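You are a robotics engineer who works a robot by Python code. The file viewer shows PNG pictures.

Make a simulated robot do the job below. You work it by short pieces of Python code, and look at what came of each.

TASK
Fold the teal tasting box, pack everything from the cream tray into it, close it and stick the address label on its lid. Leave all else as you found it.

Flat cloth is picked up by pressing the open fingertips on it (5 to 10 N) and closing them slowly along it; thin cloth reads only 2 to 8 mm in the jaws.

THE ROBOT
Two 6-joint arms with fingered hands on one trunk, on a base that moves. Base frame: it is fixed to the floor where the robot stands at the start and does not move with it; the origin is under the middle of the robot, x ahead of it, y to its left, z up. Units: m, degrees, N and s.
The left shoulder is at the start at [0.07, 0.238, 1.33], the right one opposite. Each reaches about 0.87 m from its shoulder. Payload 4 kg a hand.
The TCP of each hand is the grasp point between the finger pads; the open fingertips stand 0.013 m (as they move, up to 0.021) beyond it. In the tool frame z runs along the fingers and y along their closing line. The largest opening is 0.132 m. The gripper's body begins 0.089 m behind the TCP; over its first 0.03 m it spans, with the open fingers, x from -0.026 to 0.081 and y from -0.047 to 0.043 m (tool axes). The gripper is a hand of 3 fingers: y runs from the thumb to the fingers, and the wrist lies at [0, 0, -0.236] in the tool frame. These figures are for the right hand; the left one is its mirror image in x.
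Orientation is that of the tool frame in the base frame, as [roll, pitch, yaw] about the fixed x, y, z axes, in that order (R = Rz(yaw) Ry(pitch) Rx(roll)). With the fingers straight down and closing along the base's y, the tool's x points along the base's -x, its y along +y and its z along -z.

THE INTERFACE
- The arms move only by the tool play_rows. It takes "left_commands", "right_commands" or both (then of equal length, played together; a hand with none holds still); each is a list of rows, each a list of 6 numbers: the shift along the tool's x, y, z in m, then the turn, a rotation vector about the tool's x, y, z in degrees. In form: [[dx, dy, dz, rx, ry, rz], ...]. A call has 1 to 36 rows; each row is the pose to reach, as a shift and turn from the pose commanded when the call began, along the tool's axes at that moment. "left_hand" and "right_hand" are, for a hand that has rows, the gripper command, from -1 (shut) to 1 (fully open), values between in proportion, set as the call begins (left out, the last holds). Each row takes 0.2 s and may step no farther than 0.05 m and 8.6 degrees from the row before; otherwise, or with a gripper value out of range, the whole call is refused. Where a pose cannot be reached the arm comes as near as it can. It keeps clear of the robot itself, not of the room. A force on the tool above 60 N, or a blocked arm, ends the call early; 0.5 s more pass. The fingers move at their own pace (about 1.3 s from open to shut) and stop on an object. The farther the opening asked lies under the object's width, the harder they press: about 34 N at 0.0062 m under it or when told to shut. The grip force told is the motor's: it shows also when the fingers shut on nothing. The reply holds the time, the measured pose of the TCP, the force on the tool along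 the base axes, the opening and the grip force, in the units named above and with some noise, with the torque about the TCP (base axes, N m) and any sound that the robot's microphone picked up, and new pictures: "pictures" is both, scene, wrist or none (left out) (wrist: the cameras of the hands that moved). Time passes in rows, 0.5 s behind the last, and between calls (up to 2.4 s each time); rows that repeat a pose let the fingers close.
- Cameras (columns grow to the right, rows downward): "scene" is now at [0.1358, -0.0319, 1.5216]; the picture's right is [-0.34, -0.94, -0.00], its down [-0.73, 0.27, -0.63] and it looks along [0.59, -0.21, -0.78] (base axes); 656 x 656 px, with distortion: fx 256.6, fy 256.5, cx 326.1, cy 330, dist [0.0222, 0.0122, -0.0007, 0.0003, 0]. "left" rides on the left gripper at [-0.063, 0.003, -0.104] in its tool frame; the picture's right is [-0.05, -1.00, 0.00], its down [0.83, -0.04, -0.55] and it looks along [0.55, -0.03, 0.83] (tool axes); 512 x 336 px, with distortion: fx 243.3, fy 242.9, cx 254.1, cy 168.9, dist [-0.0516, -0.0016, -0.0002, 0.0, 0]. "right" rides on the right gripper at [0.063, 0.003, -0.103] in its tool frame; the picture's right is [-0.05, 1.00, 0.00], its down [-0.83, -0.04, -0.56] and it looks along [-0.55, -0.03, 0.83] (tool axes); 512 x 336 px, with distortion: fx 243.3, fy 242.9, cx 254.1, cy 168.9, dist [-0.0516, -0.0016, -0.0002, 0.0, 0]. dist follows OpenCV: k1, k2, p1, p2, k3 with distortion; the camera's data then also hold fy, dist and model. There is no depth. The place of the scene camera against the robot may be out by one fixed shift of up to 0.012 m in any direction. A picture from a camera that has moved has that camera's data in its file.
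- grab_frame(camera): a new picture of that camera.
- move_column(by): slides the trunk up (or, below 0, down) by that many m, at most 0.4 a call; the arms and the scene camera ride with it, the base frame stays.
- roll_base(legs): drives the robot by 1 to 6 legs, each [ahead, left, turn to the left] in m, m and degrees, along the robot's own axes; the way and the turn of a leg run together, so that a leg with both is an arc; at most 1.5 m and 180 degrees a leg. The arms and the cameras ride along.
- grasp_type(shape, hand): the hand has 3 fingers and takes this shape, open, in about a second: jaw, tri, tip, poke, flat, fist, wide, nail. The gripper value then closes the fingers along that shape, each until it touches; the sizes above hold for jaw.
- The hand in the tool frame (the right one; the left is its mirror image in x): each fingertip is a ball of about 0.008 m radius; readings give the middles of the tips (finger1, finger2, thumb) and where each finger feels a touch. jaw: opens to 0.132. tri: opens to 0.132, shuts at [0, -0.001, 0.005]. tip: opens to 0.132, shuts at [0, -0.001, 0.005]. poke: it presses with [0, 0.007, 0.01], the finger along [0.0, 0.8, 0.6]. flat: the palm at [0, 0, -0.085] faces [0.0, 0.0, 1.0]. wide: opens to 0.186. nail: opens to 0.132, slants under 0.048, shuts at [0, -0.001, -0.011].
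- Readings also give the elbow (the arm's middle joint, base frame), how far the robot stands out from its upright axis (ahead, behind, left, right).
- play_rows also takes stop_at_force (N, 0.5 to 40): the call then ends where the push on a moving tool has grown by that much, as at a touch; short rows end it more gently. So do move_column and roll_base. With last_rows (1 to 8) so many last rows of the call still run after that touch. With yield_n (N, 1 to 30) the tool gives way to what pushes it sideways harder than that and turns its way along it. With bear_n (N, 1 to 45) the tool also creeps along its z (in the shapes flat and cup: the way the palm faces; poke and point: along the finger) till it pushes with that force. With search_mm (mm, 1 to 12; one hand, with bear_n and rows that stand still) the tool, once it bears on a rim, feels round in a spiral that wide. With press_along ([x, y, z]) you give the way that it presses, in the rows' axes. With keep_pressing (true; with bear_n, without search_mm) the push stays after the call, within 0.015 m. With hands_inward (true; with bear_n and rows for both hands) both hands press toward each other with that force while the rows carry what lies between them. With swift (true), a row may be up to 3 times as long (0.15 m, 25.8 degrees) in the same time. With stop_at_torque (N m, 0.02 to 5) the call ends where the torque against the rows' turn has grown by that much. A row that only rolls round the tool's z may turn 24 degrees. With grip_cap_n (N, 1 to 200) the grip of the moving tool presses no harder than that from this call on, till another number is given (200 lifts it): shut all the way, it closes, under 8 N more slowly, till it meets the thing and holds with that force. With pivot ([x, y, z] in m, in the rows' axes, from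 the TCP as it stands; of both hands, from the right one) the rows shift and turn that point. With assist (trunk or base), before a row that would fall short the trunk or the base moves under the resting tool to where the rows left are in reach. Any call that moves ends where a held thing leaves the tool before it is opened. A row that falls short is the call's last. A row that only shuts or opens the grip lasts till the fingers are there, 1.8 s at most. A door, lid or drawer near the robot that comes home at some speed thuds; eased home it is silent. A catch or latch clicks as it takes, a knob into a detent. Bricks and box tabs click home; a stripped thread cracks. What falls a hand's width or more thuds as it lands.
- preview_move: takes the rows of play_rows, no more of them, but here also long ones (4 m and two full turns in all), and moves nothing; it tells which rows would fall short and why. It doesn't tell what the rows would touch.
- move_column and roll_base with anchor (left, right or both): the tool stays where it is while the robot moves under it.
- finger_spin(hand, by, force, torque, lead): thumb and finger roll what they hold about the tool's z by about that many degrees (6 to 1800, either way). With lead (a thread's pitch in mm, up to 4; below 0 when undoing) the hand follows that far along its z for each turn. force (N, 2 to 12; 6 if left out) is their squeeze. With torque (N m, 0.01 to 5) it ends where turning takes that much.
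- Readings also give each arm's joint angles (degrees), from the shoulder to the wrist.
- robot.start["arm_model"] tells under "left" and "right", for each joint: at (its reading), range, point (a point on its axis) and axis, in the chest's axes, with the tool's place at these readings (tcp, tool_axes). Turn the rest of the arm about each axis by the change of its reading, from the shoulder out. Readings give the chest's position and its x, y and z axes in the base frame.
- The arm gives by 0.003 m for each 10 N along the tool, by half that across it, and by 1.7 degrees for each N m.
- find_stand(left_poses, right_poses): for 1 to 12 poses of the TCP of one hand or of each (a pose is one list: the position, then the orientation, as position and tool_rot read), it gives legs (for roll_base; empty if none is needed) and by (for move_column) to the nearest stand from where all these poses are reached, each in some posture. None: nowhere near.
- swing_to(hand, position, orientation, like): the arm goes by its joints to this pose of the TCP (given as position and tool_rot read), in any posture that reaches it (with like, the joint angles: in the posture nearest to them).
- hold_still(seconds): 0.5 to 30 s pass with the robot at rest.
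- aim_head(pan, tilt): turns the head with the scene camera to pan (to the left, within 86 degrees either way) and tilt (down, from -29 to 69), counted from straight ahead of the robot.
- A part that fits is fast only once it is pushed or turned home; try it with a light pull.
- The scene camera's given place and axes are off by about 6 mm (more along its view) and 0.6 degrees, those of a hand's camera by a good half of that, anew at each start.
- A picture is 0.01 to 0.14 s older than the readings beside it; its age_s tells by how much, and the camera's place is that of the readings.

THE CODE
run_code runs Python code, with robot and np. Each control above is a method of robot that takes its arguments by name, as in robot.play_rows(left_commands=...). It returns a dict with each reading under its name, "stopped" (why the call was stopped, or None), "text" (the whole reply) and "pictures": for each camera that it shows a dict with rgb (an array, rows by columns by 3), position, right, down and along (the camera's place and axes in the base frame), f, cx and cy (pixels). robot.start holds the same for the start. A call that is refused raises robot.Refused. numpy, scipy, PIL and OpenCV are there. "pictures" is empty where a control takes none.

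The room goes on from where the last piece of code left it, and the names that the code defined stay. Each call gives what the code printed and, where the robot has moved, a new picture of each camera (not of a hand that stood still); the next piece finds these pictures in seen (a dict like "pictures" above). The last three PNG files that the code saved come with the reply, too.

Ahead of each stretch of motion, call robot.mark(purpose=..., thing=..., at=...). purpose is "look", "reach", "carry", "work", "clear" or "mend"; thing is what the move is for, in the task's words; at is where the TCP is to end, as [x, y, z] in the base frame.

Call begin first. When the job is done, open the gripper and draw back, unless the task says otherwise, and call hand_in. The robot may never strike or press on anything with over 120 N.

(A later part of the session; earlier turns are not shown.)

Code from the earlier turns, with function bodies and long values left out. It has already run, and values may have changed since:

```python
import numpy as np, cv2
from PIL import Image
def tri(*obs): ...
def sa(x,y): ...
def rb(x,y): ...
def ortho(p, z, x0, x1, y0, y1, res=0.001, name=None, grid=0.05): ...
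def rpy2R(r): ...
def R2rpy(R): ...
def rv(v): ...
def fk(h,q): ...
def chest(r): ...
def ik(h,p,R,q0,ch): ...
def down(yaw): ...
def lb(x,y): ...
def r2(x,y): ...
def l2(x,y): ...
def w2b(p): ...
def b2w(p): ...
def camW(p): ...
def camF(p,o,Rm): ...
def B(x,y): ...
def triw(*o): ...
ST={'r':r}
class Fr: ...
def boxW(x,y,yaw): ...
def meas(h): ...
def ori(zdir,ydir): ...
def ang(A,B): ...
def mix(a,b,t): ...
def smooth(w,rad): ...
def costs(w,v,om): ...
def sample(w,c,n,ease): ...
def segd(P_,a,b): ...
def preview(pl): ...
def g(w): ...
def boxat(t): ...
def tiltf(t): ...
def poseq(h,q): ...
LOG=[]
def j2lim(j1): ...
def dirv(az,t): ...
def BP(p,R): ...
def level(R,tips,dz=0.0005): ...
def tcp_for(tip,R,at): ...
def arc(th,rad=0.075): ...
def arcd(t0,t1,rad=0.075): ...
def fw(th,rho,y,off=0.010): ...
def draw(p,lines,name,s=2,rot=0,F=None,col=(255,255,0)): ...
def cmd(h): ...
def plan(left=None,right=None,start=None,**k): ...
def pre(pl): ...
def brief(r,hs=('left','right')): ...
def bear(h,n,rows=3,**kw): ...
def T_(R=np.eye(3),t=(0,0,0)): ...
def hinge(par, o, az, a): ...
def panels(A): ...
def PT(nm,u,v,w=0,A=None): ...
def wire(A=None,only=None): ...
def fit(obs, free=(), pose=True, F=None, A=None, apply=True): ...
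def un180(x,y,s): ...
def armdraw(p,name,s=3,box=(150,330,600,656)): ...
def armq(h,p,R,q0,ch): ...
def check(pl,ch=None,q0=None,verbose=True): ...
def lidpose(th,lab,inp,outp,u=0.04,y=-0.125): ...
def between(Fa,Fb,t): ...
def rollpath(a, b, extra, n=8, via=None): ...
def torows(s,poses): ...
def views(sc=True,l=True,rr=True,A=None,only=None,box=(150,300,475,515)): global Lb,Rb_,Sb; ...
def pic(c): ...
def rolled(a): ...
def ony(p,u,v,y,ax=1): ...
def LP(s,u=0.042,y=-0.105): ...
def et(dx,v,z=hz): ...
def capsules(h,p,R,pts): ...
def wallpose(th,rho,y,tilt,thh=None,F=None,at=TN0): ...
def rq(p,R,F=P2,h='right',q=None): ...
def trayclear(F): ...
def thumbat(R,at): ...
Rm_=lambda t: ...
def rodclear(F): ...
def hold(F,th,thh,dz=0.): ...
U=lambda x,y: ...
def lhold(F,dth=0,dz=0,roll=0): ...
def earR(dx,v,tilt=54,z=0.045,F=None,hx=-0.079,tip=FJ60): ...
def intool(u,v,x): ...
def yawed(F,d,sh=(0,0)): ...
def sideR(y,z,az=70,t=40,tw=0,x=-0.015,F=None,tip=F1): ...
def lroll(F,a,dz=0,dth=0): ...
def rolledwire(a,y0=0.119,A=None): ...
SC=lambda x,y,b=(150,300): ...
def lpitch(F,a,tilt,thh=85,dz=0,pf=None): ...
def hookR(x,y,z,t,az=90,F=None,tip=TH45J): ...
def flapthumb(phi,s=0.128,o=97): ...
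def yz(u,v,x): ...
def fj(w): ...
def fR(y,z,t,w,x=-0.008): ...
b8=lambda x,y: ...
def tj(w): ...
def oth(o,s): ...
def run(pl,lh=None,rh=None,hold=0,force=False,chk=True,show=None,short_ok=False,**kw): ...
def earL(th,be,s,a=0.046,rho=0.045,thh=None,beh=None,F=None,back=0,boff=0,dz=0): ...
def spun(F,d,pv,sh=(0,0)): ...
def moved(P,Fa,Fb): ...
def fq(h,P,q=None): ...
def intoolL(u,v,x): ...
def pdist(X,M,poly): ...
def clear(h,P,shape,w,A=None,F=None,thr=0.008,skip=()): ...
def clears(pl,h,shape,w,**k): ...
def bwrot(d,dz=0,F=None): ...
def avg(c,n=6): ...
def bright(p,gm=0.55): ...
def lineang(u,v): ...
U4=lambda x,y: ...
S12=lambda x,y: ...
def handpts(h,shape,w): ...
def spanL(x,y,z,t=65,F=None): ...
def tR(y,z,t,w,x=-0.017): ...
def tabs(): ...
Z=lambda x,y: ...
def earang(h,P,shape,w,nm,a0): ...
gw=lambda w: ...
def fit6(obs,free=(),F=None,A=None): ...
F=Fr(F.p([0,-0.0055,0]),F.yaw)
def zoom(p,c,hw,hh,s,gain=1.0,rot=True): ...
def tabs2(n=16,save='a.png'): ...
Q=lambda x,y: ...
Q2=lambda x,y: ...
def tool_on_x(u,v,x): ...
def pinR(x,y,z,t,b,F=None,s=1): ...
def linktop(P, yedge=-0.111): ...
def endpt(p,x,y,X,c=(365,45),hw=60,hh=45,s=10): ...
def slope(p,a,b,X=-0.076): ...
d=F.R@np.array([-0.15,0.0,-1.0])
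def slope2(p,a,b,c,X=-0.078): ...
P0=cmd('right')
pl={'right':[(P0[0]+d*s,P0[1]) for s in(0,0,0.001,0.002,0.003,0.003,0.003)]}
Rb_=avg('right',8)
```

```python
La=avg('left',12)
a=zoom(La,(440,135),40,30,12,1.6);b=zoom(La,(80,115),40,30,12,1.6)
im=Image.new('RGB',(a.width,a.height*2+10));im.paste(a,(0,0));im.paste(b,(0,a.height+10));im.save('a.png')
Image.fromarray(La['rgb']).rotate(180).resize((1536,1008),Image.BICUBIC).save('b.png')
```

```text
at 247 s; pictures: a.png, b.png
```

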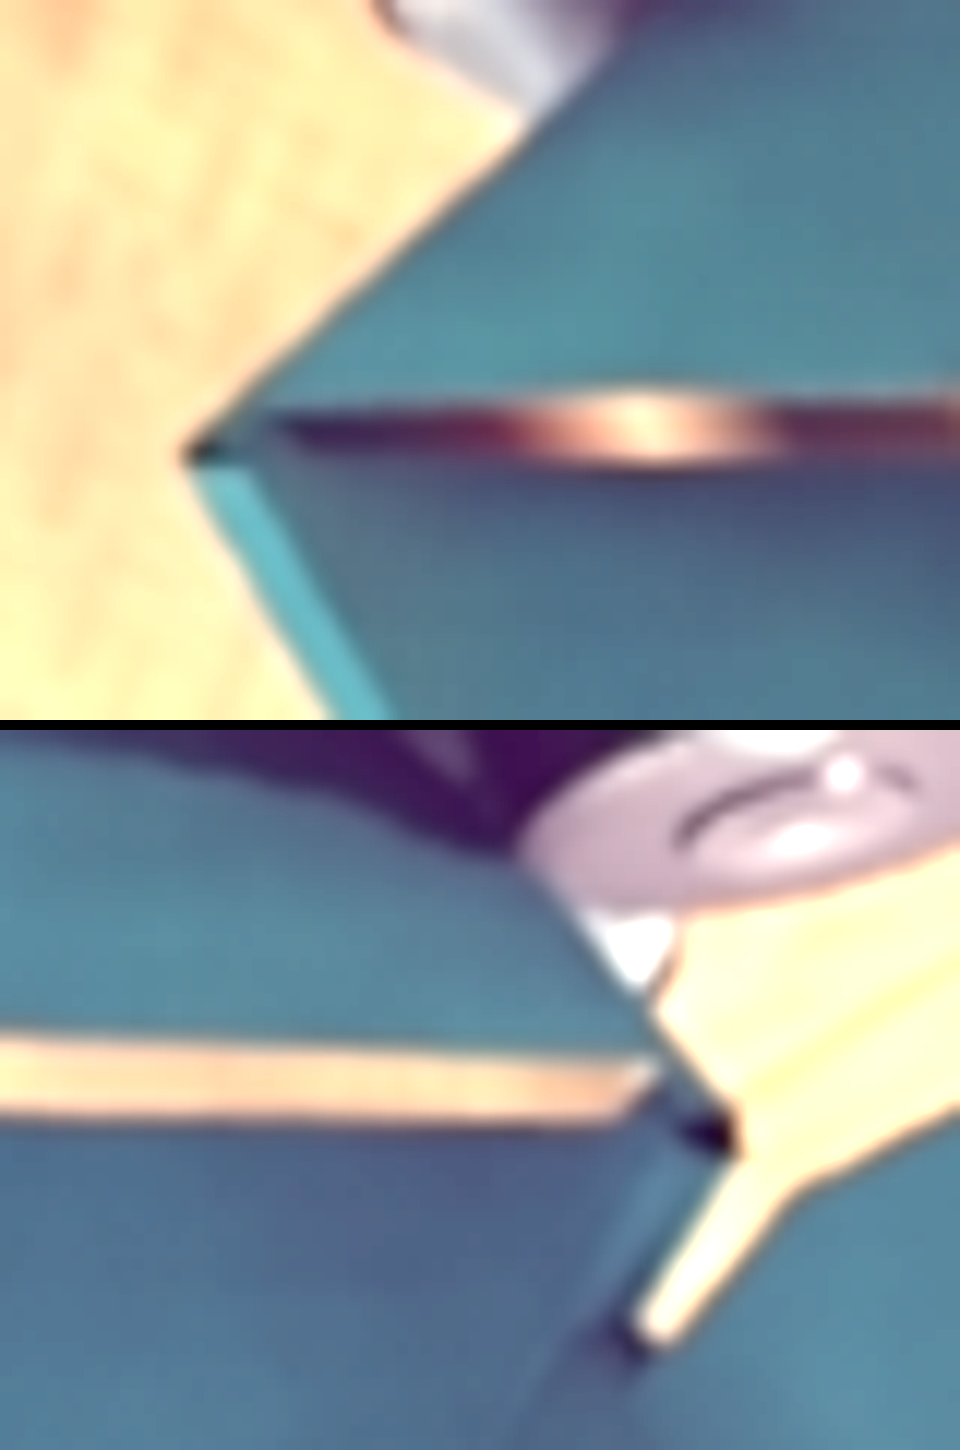

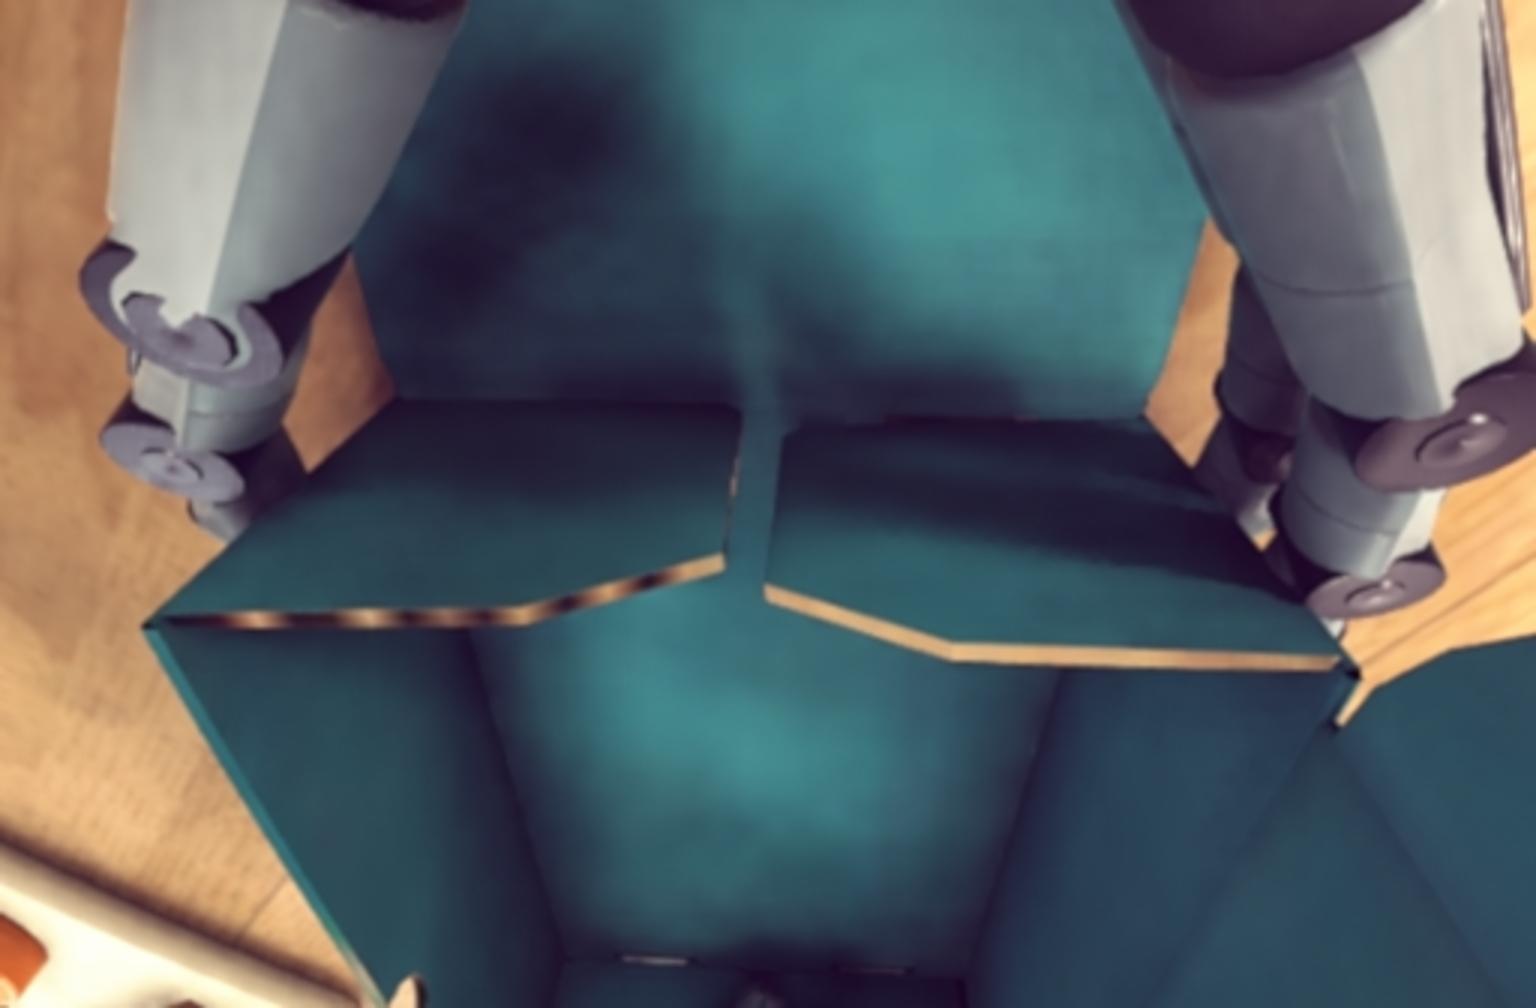

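```python
P0=cmd('right');Pm=meas('right');print(F.inv(P0[0]),F.inv(Pm[0]))
P1=pinR(0.003,-0.1165,0.031,31,26)
robot.mark(purpose='mend',thing='tabs of the right inner wall',at=P1[0].tolist())
r=run({'right':[mix(P0,P1,u) for u in(0.25,0.5,0.75,0.92,1,1)]},rh=g(0.016),grip_cap_n=30,show=('left','right'),force=True)
Rb_=avg('right',8);Image.fromarray((np.clip(Rb_['rgb']/255.*1.6,0,1)**0.85*255).astype(np.uint8)).rotate(180).resize((1024,672),Image.BICUBIC).save('b.png')
tabs2(8)
```

```text
[-0.0027 -0.1165  0.002 ] [ 0.0049 -0.12    0.0241]
left p [0.0007 0.1067 0.0395] F [ 0.1  2.6 -0.3] w 0.1565 g 9.3 tips [[0.081, 0.1018, 0.0502], [0.0787, 0.1107, 0.0287], [-0.0878, 0.1121, 0.0418]]
   touch [[0.0728, 0.1135, 0.0554], [0.0736, 0.1128, 0.0302], [-0.0806, 0.1109, 0.0423]]
right p [ 0.0028 -0.1169  0.0294] F [ 0.6 -3.  -0.6] w 0.0143 g 2.3 tips [[-0.0057, -0.1002, 0.0282], [0.0161, -0.1039, 0.0376], [0.0045, -0.1276, 0.0206]]
   touch [None, [0.016, -0.111, 0.0367], [0.0041, -0.1207, 0.0199]]
   stops so far : 1, the hardest at 61 N
228 R [10 18 18 12 11 10 11 12 13 14 14 16 16 17 18]  G [ 2  6  6  4  4  5  7  9 11 14 18 23 27 32 36]
286 R [13 14 14 22 61 89 40 25 25 23 22 22 22 23 25]  G [16 16 15 20 53 77 39 33 41 42 45 47 52 55 61]
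294 R [ 13  14  13  14  47 111  50  27  25  23  22  22  21  20  21]  G [18 16 14 12 39 95 48 35 41 42 43 44 46 47 51]
302 R [14 15 14 14 23 55 71 35 24 23 22 22 22 22 23]  G [23 22 19 17 22 47 60 34 30 35 37 39 43 45 50]
306 R [14 14 14 14 17 25 27 19 23 23 21 21 22 21 22]  G [20 19 18 17 17 22 23 18 26 30 30 33 36 37 41]
315 R [13 12 12 12 12 12 12 13 14 15 16 16 17 18 18]  G [14 12 11 10  9  8  9  9 11 12 13 14 17 20 22]
at 249 s; pictures: scene, right, b.png, a.png
```

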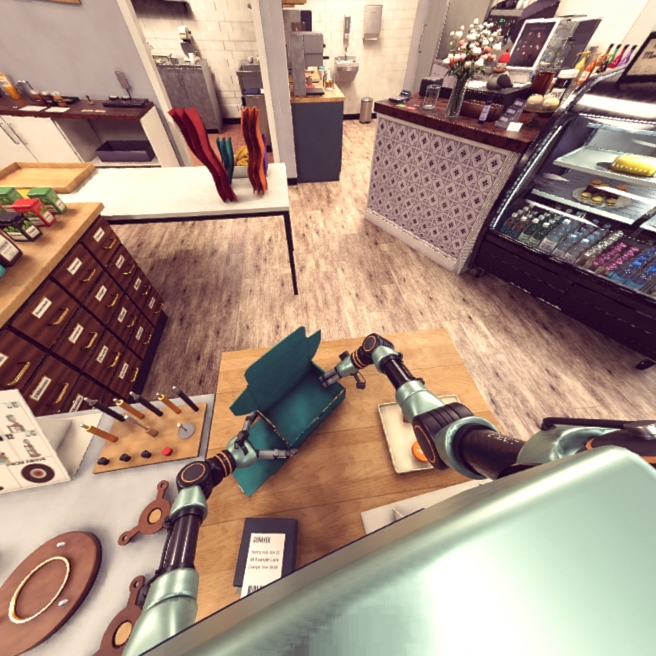

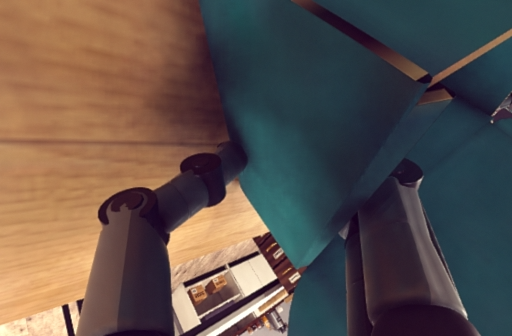

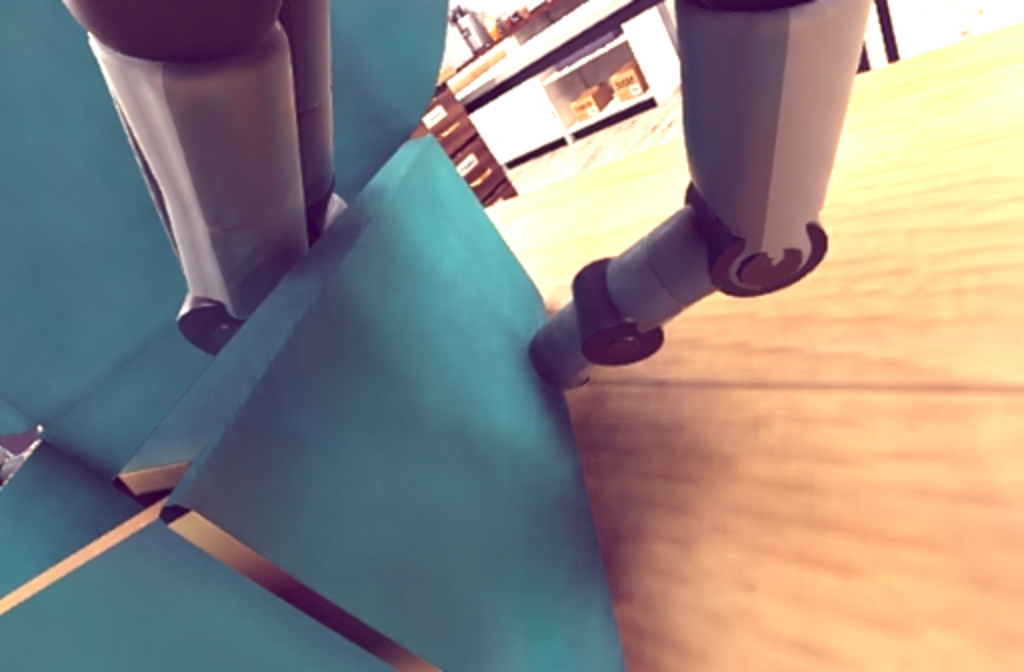

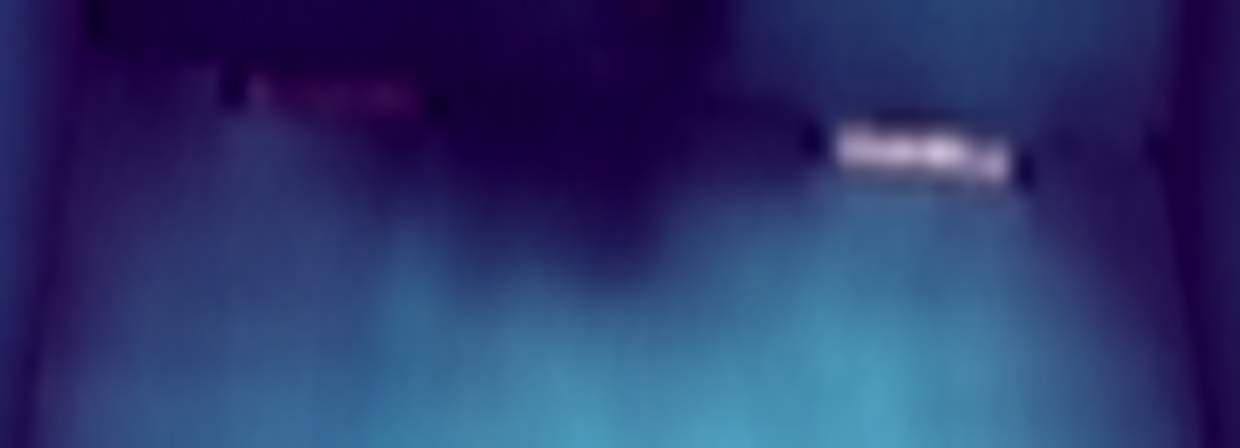

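```python
P0=cmd('right')
robot.mark(purpose='work',thing='tabs of the right inner wall',at=(P0[0]+d*0.006).tolist())
pl={'right':[(P0[0]+d*s,P0[1]) for s in(0.003,0.006,0.009,0.012,0.015,0.016,0.016,0.016)]}
r=run(pl,show=('left','right'),force=True)
Rb_=avg('right',8);zoom(Rb_,(452,85),60,45,10,1.9).save('b.png')
tabs2(8)
```

```text
left p [0.0004 0.1059 0.04  ] Fmean [-0.32 -0.27  0.46] w 0.1565 g 9.0 tips [[0.0807, 0.1011, 0.0509], [0.0784, 0.11, 0.0293], [-0.0881, 0.1112, 0.0421]]
   touch [[0.0724, 0.1122, 0.0564], [0.0738, 0.1126, 0.0302], [-0.0816, 0.1101, 0.0428]]
right p [ 0.0024 -0.1164  0.0218] Fmean [-1.11 -1.04 15.22] w 0.016 g 0.5 tips [[-0.0058, -0.0961, 0.0214], [0.0156, -0.1034, 0.03], [0.0039, -0.1285, 0.0124]]
   touch [[-0.0347, -0.1138, 0.0794], [0.015, -0.1099, 0.029], [0.0043, -0.1218, 0.0045]]
   stops so far : 1, the hardest at 61 N
228 R [ 8  8  9 16 30 17 11 11 11 11 13 12 13 14 16]  G [ 2  2  2  6 15  8  6  7  8  8 11 11 14 18 22]
286 R [12 12 13 13 13 17 49 85 51 30 25 23 22 22 21]  G [16 16 16 15 13 15 42 77 54 42 45 46 46 47 49]
294 R [13 14 14 14 14 15 30 66 59 33 26 23 22 21 20]  G [21 21 20 19 17 16 29 61 58 40 41 43 43 43 43]
302 R [13 13 14 14 14 15 19 52 90 47 24 22 22 21 21]  G [20 20 20 19 19 18 21 48 84 47 31 34 36 36 38]
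306 R [13 13 14 14 14 14 15 14 13 13 18 20 20 20 19]  G [20 20 19 18 17 17 16 13 11 12 20 25 27 29 30]
315 R [13 13 14 13 13 13 12 11 14 15 14 14 14 15 16]  G [17 17 17 15 14 12 10  8 11 11 11 11 11 13 15]
at 251 s; pictures: scene, right, b.png, a.png
```

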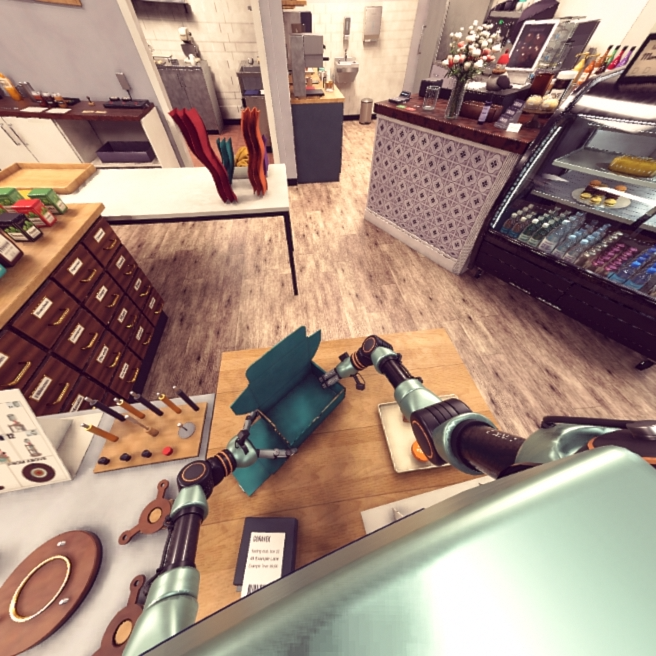

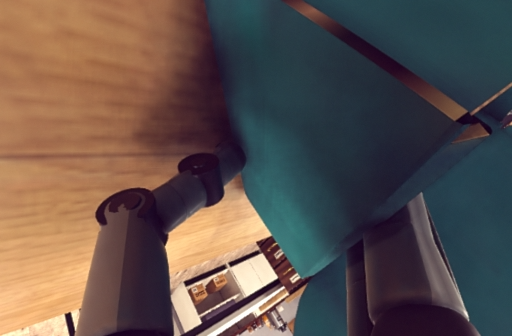

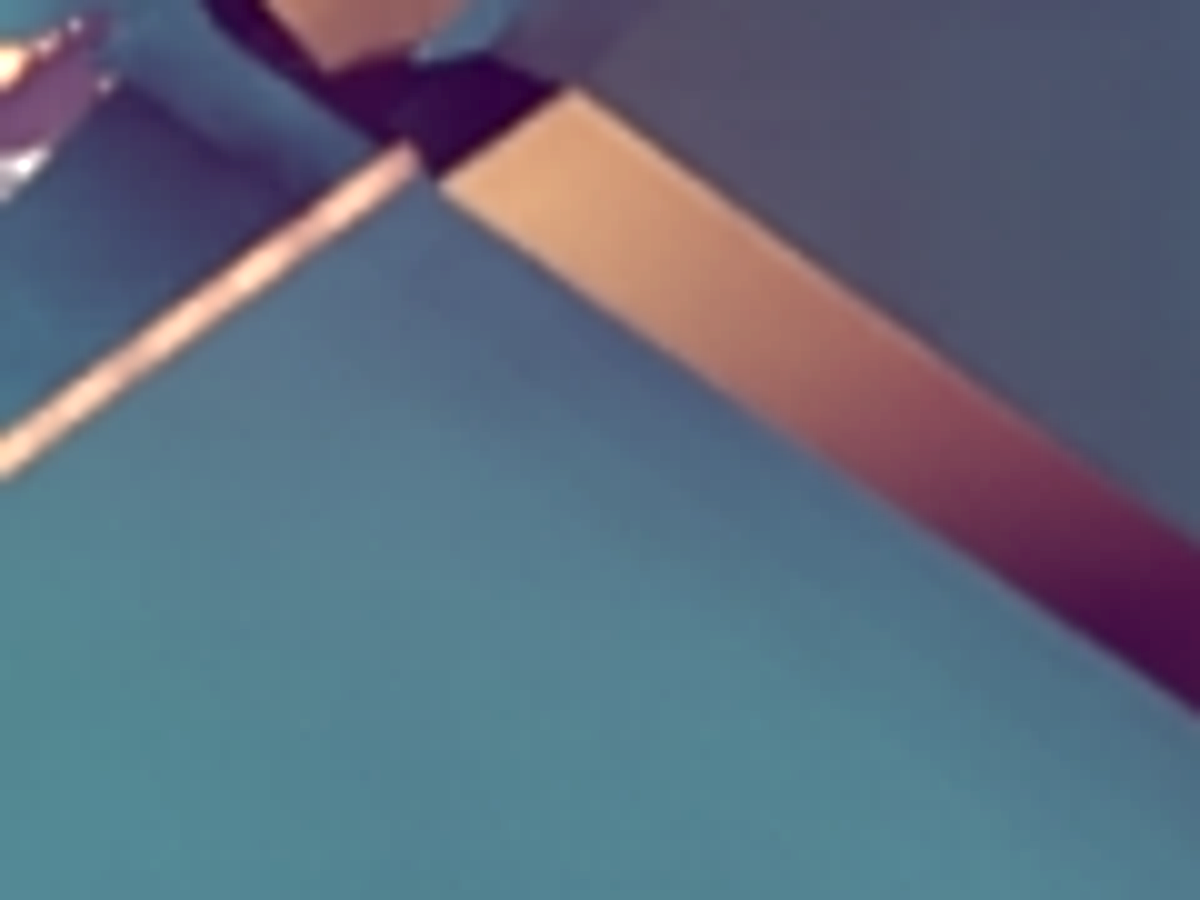

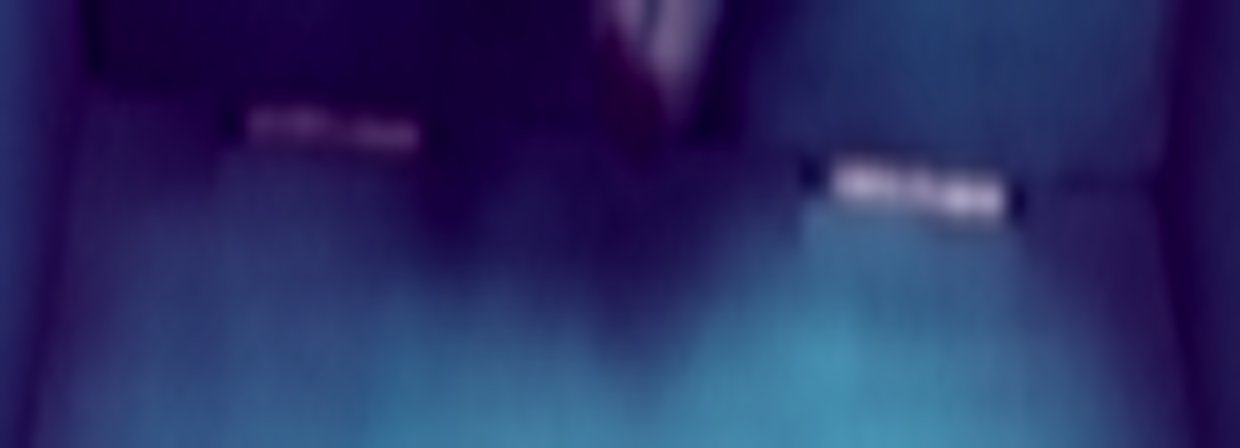

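```python
P0=cmd('right')
r=run({'right':[P0]*8},rh=-1,grip_cap_n=30,show=('left','right'),force=True)
Rb_=avg('right',8);zoom(Rb_,(452,85),60,45,10,1.9).save('b.png')
tabs2(8)
```

```text
left p [0.0007 0.1072 0.0415] Fmean [-0.39 -1.22  2.02] w 0.1565 g 8.7 tips [[0.0804, 0.1012, 0.0521], [0.0787, 0.1112, 0.0308], [-0.0878, 0.1124, 0.0436]]
   touch [[0.0728, 0.1139, 0.057], [0.0737, 0.1133, 0.0323], [-0.0812, 0.1112, 0.0441]]
right p [ 0.0026 -0.1161  0.0213] Fmean [-0.98  1.7  15.26] w 0.0151 g 30.1 tips [[-0.0073, -0.1056, 0.0196], [0.0155, -0.106, 0.028], [0.0042, -0.1259, 0.0132]]
   touch [[-0.0342, -0.1135, 0.0785], [0.0153, -0.111, 0.0289], [0.004, -0.121, 0.0135]]
   stops so far : 1, the hardest at 61 N
228 R [ 7  8  8 12 22 14  9 11 10 11 11 11 12 13 14]  G [ 2  2  2  4  9  5  3  6  7  8  9 11 13 16 20]
286 R [12 12 13 12 12 15 38 71 40 22 22 22 21 20 20]  G [17 17 17 15 14 15 34 62 37 27 34 39 39 41 43]
294 R [13 13 12 12 13 13 24 63 83 38 22 23 21 20 18]  G [22 20 18 16 17 17 27 63 80 40 29 36 37 36 36]
302 R [12 12 12 12 13 13 17 48 93 48 18 17 19 18 18]  G [18 17 16 15 16 16 18 44 81 39 16 18 23 25 27]
306 R [12 12 11 12 13 13 12 12  9  7 11 16 18 17 18]  G [17 16 15 15 15 14 13 10  7  5  9 16 20 22 25]
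315 R [11 12 11 12 11 12 12 10 12 13 13 13 13 14 14]  G [14 14 13 12 11 11 10  8  9 10 10 10  9 11 12]
at 253 s; pictures: scene, b.png, a.png
```

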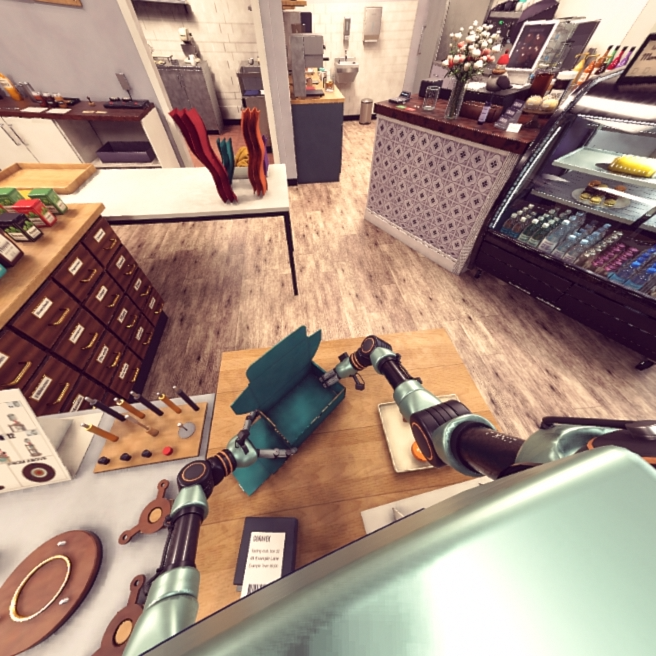

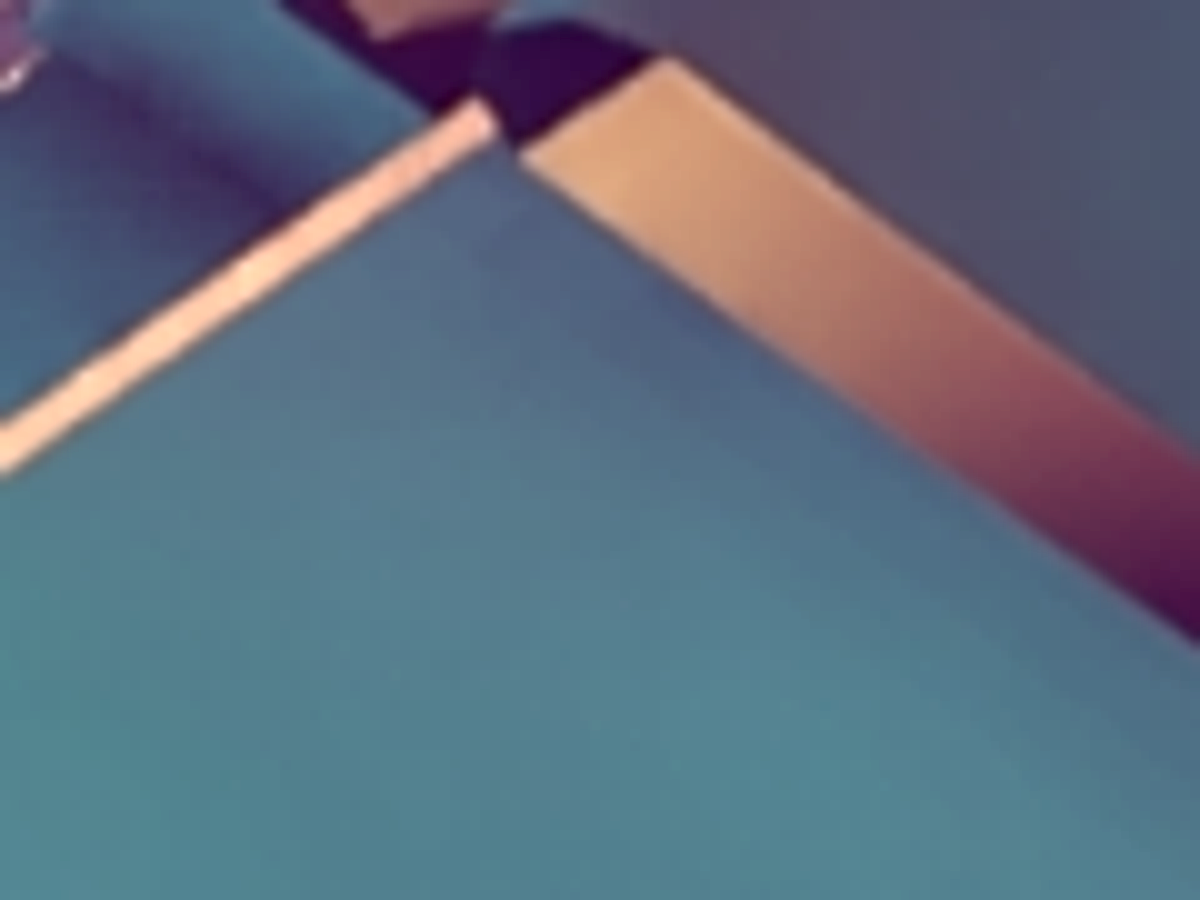

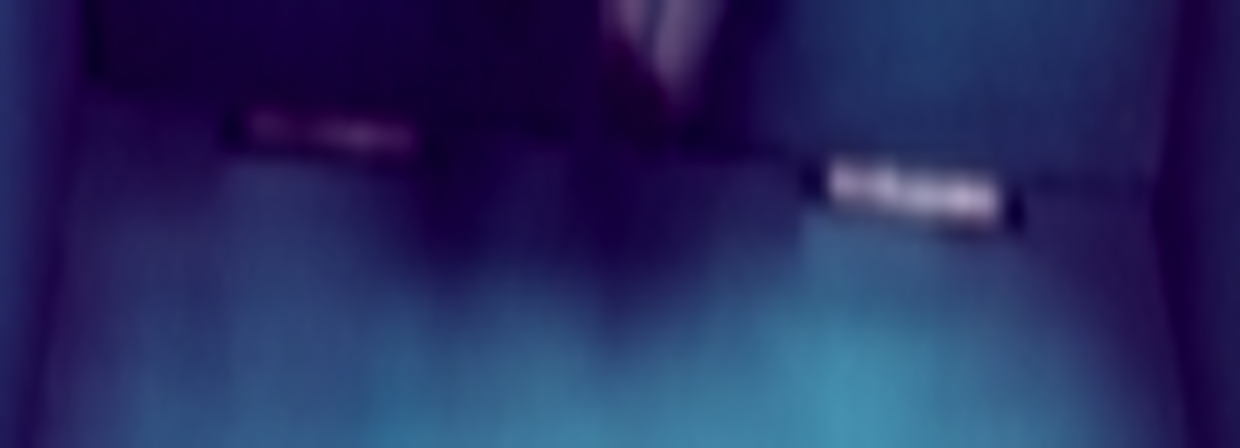

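```python
def pinA(x,y,z,t,b,roll,F=None,s=1):
    p,R=pinR(x,y,z,t,b,F,s);return p,R@rv([0,0,roll])
w=0.026
wp=[pinR(0.004,-0.1165,0.06,29,26),pinR(0.005,-0.1165,0.104,26,28),pinA(0.015,-0.1165,0.125,16,40,70),pinA(0.028,-0.1165,0.122,8,50,140),pinA(0.036,-0.1165,0.108,3,56,180),pinA(0.038,-0.1165,0.054,3,56,180)]
pl=plan(right=wp,v=0.022,rad=0.008,om=17)
for P in pl['right']: print(F.inv(P[0]).round(3),clear('right',P,'jaw',w,thr=0.006))
check(pl)
c0=chest(ST['r'])
check({'right':[pinA(0.038,-0.1165,z,3,b,180) for z,b in((0.054,56),(0.03,60),(0.02,62))]},q0={'right':check(pl,verbose=False)['right']})
print(robot.preview_move(right_commands=torows(cmd('right'),pl['right']))['text'][:600])
```

```text
[ 0.002 -0.116  0.027] eFR-f12 4, eBR-f21 4, oR-f12 4, sR-f12 -2, iR-f12 -2, table-th0t 2
[ 0.003 -0.116  0.049] oR-th0t 5, sR-f21 1, iR-f21 1
[ 0.004 -0.117  0.07 ] oR-th0t 5, sR-f20t 5, iR-f20t 5
[ 0.005 -0.116  0.092] oR-th0t 6, sR-th0t 6
[ 0.007 -0.116  0.107] 
[ 0.009 -0.116  0.113] 
[ 0.012 -0.116  0.119] 
[ 0.015 -0.116  0.122] 
[ 0.018 -0.116  0.124] 
[ 0.021 -0.116  0.124] 
[ 0.025 -0.116  0.122] 
[ 0.028 -0.116  0.12 ] 
[ 0.032 -0.116  0.116] 
[ 0.035 -0.117  0.107] 
[ 0.037 -0.117  0.086] 
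[ 0.038 -0.116  0.064] 
[ 0.038 -0.116  0.054] 
right 17 rows ikerr 0.000 card -0.033 rods 0.371 q [  2.   1.   0.  70.  54. -30.  27.] j2margin 10 j4min 49 |j5|max 54 |j6| 30-75 |j7|max 131
right 3 rows ikerr 0.000 card -0.030 rods 0.371 q [  5.   1.   0.  54.  90. -25. -10.] j2margin 10 j4min 54 |j5|max 90 |j6| 25-30 |j7|max 27
every row is in reach
right fingertips at the last pose, as now bent (base frame): [[1.092, -0.458, 0.841], [1.084, -0.466, 0.82], [1.076, -0.443, 0.833]]
at 253 s; pictures: scene
```

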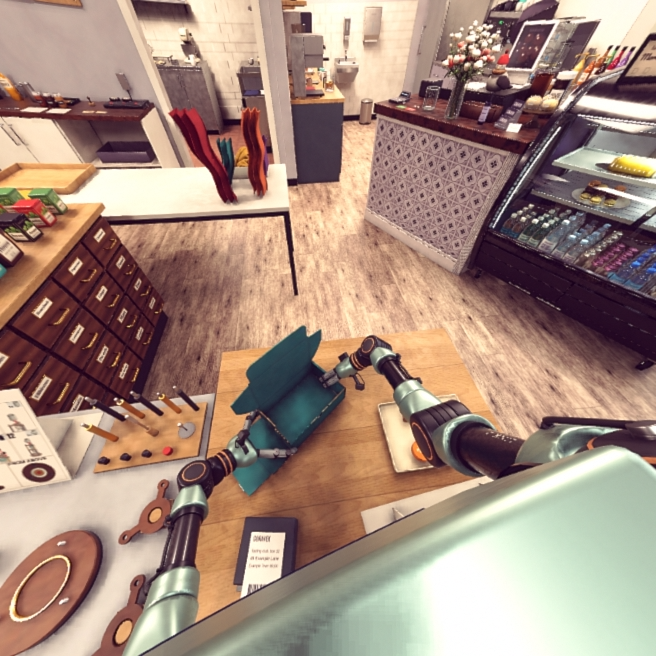

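```python
c1=(c0[0]+np.array([0,0,0.072]),c0[1]);print(c1[0],ST['r']['trunk travel left (down, up)'])
S0=pinR(0.003,-0.1165,0.104,30,26)
pl2=plan(right=wp[2:],start={'right':S0},v=0.022,rad=0.008,om=17)
q=check(pl2,ch=c1)
check({'right':[pinA(0.038,-0.1165,z,3,b,180) for z,b in((0.054,56),(0.044,56),(0.03,60),(0.02,62))],'left':[cmd('left')]},ch=c1,q0={'right':q['right']})
for P in pl2['right'][-5:]: print(check({'right':[P]},ch=c1,q0={'right':q['right']},verbose=False)['right_card'].round(3))
```

```text
[ 0.5067 -0.3357  1.4828] [-0.854, 0.086]
right 13 rows ikerr 0.000 card 0.040 rods 0.371 q [ 11.   0.   0.  42.  88. -24. -10.] j2margin 10 j4min 42 |j5|max 88 |j6| 24-66 |j7|max 120
right 4 rows ikerr 0.014 card 0.062 rods 0.371 q [ 24.   0.   0.  11. 131. -32. -57.] j2margin 10 j4min 11 |j5|max 131 |j6| 24-32 |j7|max 57
left 1 rows ikerr 0.000 card 0.325 rods 0.200 q [  9.  -1.   0.  33.  91. -53. -42.] j2margin 8 j4min 33 |j5|max 91 |j6| 53-53 |j7|max 42
0.041
0.04
0.045
0.055
0.062
at 253 s; pictures: scene
```

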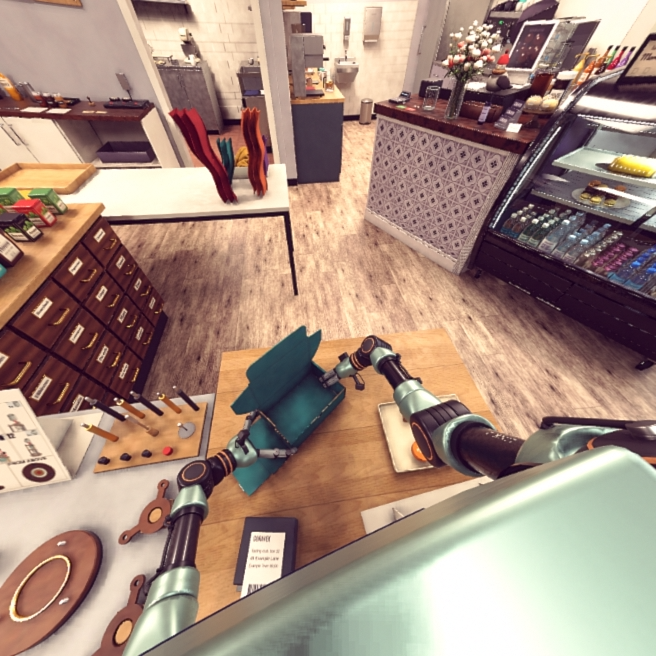

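```python
c1=(c0[0]+np.array([0,0,0.054]),c0[1])
S0=pinR(0.003,-0.1165,0.088,30,26)
wp=[pinR(0.005,-0.1165,0.106,27,27),pinA(0.015,-0.1165,0.122,18,30,70),pinA(0.028,-0.1165,0.12,9,35,140),pinA(0.036,-0.1165,0.106,4,42,180),pinA(0.036,-0.1165,0.052,3,54,180)]
pl2=plan(right=wp,start={'right':S0},v=0.022,rad=0.008,om=17)
q=check(pl2,ch=c1)
for P in pl2['right']: print(F.inv(P[0]).round(3),check({'right':[P]},ch=c1,q0={'right':q['right']},verbose=False)['right_card'].round(3),clear('right',P,'jaw',w,thr=0.006))
for z,b in((0.04,54),(0.03,57),(0.02,58)): check({'right':[pinA(0.036,-0.1165,z,3,b,180)]},ch=c1,q0={'right':q['right']})
```

```text
right 14 rows ikerr 0.000 card 0.030 rods 0.372 q [  8.   0.   0.  52.  69. -25.   9.] j2margin 9 j4min 52 |j5|max 69 |j6| 25-69 |j7|max 126
[ 0.004 -0.116  0.1  ] 0.088 
[ 0.007 -0.116  0.11 ] 0.076 
[ 0.01  -0.116  0.114] 0.068 
[ 0.013 -0.117  0.118] 0.063 
[ 0.015 -0.116  0.12 ] 0.059 
[ 0.018 -0.116  0.121] 0.054 
[ 0.022 -0.116  0.121] 0.049 
[ 0.025 -0.116  0.12 ] 0.045 
[ 0.028 -0.116  0.118] 0.041 
[ 0.032 -0.116  0.113] 0.037 
[ 0.035 -0.116  0.104] 0.032 
[ 0.036 -0.116  0.083] 0.03 
[ 0.036 -0.116  0.062] 0.032 
[ 0.036 -0.116  0.052] 0.035 
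right 1 rows ikerr 0.000 card 0.042 rods 0.372 q [ 10.   0.   0.  47.  76. -24.   2.] j2margin 10 j4min 47 |j5|max 76 |j6| 24-24 |j7|max 2
right 1 rows ikerr 0.000 card 0.053 rods 0.372 q [ 13.   1.   0.  38.  96. -24. -20.] j2margin 10 j4min 38 |j5|max 96 |j6| 24-24 |j7|max 20
right 1 rows ikerr 0.000 card 0.069 rods 0.372 q [ 17.   1.   0.  28. 110. -26. -34.] j2margin 10 j4min 28 |j5|max 110 |j6| 26-26 |j7|max 34
at 253 s; pictures: none, as the robot has not moved
```

```python
P0=cmd('right');P1=pinR(0.003,-0.1165,0.034,30,26)
robot.mark(purpose='mend',thing='right double wall of the tasting box',at=wp[-1][0].tolist())
r=run({'right':[mix(P0,P1,u) for u in(0.55,0.9,1)]},rh=g(w),force=True,show=('left','right'))
r=robot.move_column(by=0.054,anchor='left');ST['r']=r;LOG.append(r['text']);brief(r);print(r['chest position'])
tabs2(4)
```

```text
left p [-0.0006  0.107   0.0405] F [-0.4 -0.8  0.2] w 0.1565 g 9.2 tips [[0.0791, 0.1005, 0.0509], [0.0774, 0.1107, 0.0297], [-0.089, 0.1126, 0.0428]]
   touch [[0.0723, 0.113, 0.0562], [0.0727, 0.1122, 0.0309], [-0.0828, 0.1126, 0.0431]]
right p [ 0.0026 -0.1153  0.0353] F [0.  0.2 1.2] w 0.0235 g 0.1 tips [[-0.0066, -0.0997, 0.0353], [0.016, -0.1013, 0.0443], [0.0038, -0.1305, 0.024]]
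   stops so far : 1, the hardest at 61 N
left p [-0.0004  0.1069  0.0405] F [-0.3 -0.3  0.9] w 0.1564 g 9.0 tips [[0.0793, 0.1005, 0.0509], [0.0776, 0.1106, 0.0297], [-0.0889, 0.1125, 0.0428]]
   touch [[0.0718, 0.1138, 0.0572], [0.0724, 0.1126, 0.0313], [-0.0825, 0.1107, 0.043]]
right p [ 0.0029 -0.1157  0.0874] F [-0.1 -0.4 -0.2] w 0.0244 g 0.0 tips [[-0.0055, -0.0937, 0.0892], [0.0156, -0.0991, 0.0972], [0.0043, -0.132, 0.0738]]
   stops so far : 1, the hardest at 61 N
[0.5093, -0.3355, 1.4614]
228 R [ 8  8 13 18 11 11 12 12 11 12 13 14 15 15 16]  G [ 2  2  4  7  4  5  8  9 10 12 15 19 22 26 31]
286 R [ 13  12  12  12  15  51 112  57  29  25  23  23  22  21  21]  G [ 20  17  17  15  17  49 108  62  44  49  52  54  56  56  58]
294 R [12 13 13 13 14 28 69 69 35 25 23 22 21 20 20]  G [22 22 20 20 19 31 67 69 42 39 43 44 45 46 48]
302 R [13 12 13 13 13 14 38 82 41 25 23 22 22 20 21]  G [21 20 19 17 15 14 33 72 41 34 38 38 40 39 41]
306 R [12 12 13 13 13 13 13 11 11 19 23 20 19 20 19]  G [19 18 18 17 15 14 11  9 11 23 31 30 29 32 33]
315 R [12 12 12 13 12 13 10 11 12 12 12 14 14 14 15]  G [15 15 14 14 13 12  9  8  9  9  9 10 11 13 15]
at 255 s; pictures: scene, right, a.png
```

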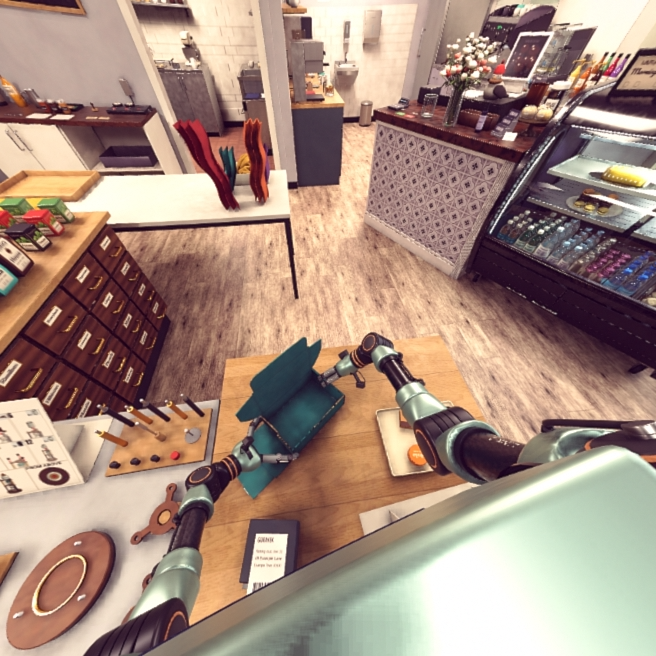

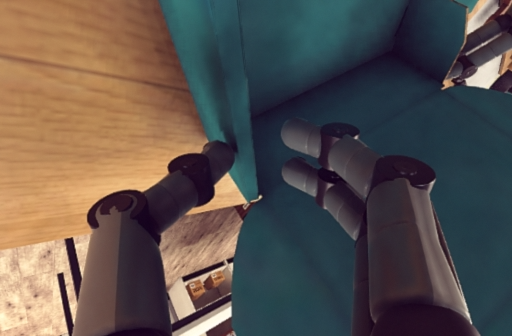

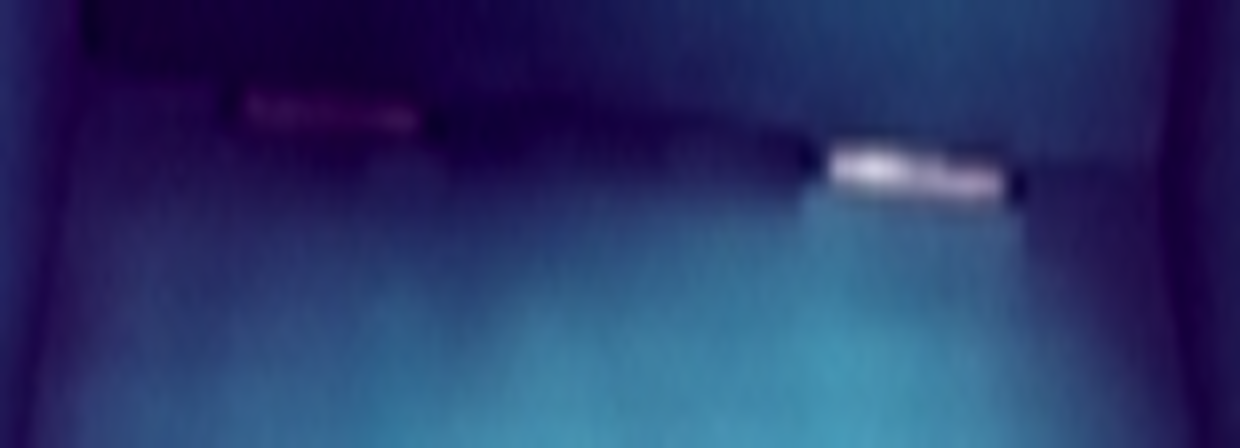

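```python
pl2=plan(right=wp[:-1]+[pinA(0.036,-0.1165,0.102,4,43,180)],v=0.022,rad=0.008,om=17)
check(pl2);clears(pl2,'right','jaw',w,thr=0.006)
r=run(pl2,swift=True,hold=1,show=('left','right'))
Rb_=avg('right',4);draw(Rb_,wire(only=('fw','bw','oR','sR','iR')),'b.png',2,0)
```

```text
right 12 rows ikerr 0.000 card 0.027 rods 0.372 q [  4.  -1.   0.  74.  30. -44.  49.] j2margin 9 j4min 60 |j5|max 46 |j6| 44-70 |j7|max 125
left p [-0.0004  0.1071  0.0405] F [-0.3 -0.2  0.1] w 0.1564 g 9.3 tips [[0.0793, 0.1011, 0.0509], [0.0776, 0.1112, 0.0297], [-0.0889, 0.1123, 0.0427]]
   touch [[0.0717, 0.1139, 0.0571], [0.0724, 0.1128, 0.0322], [-0.0835, 0.1103, 0.0434]]
right p [ 0.036  -0.1163  0.1014] F [ 0.1 -0.5  0.2] w 0.0255 g 0.0 tips [[0.0483, -0.1376, 0.1039], [0.0315, -0.1361, 0.0879], [0.0381, -0.0944, 0.1001]]
   stops so far : 1, the hardest at 61 N
at 258 s; pictures: scene, right, b.png
```

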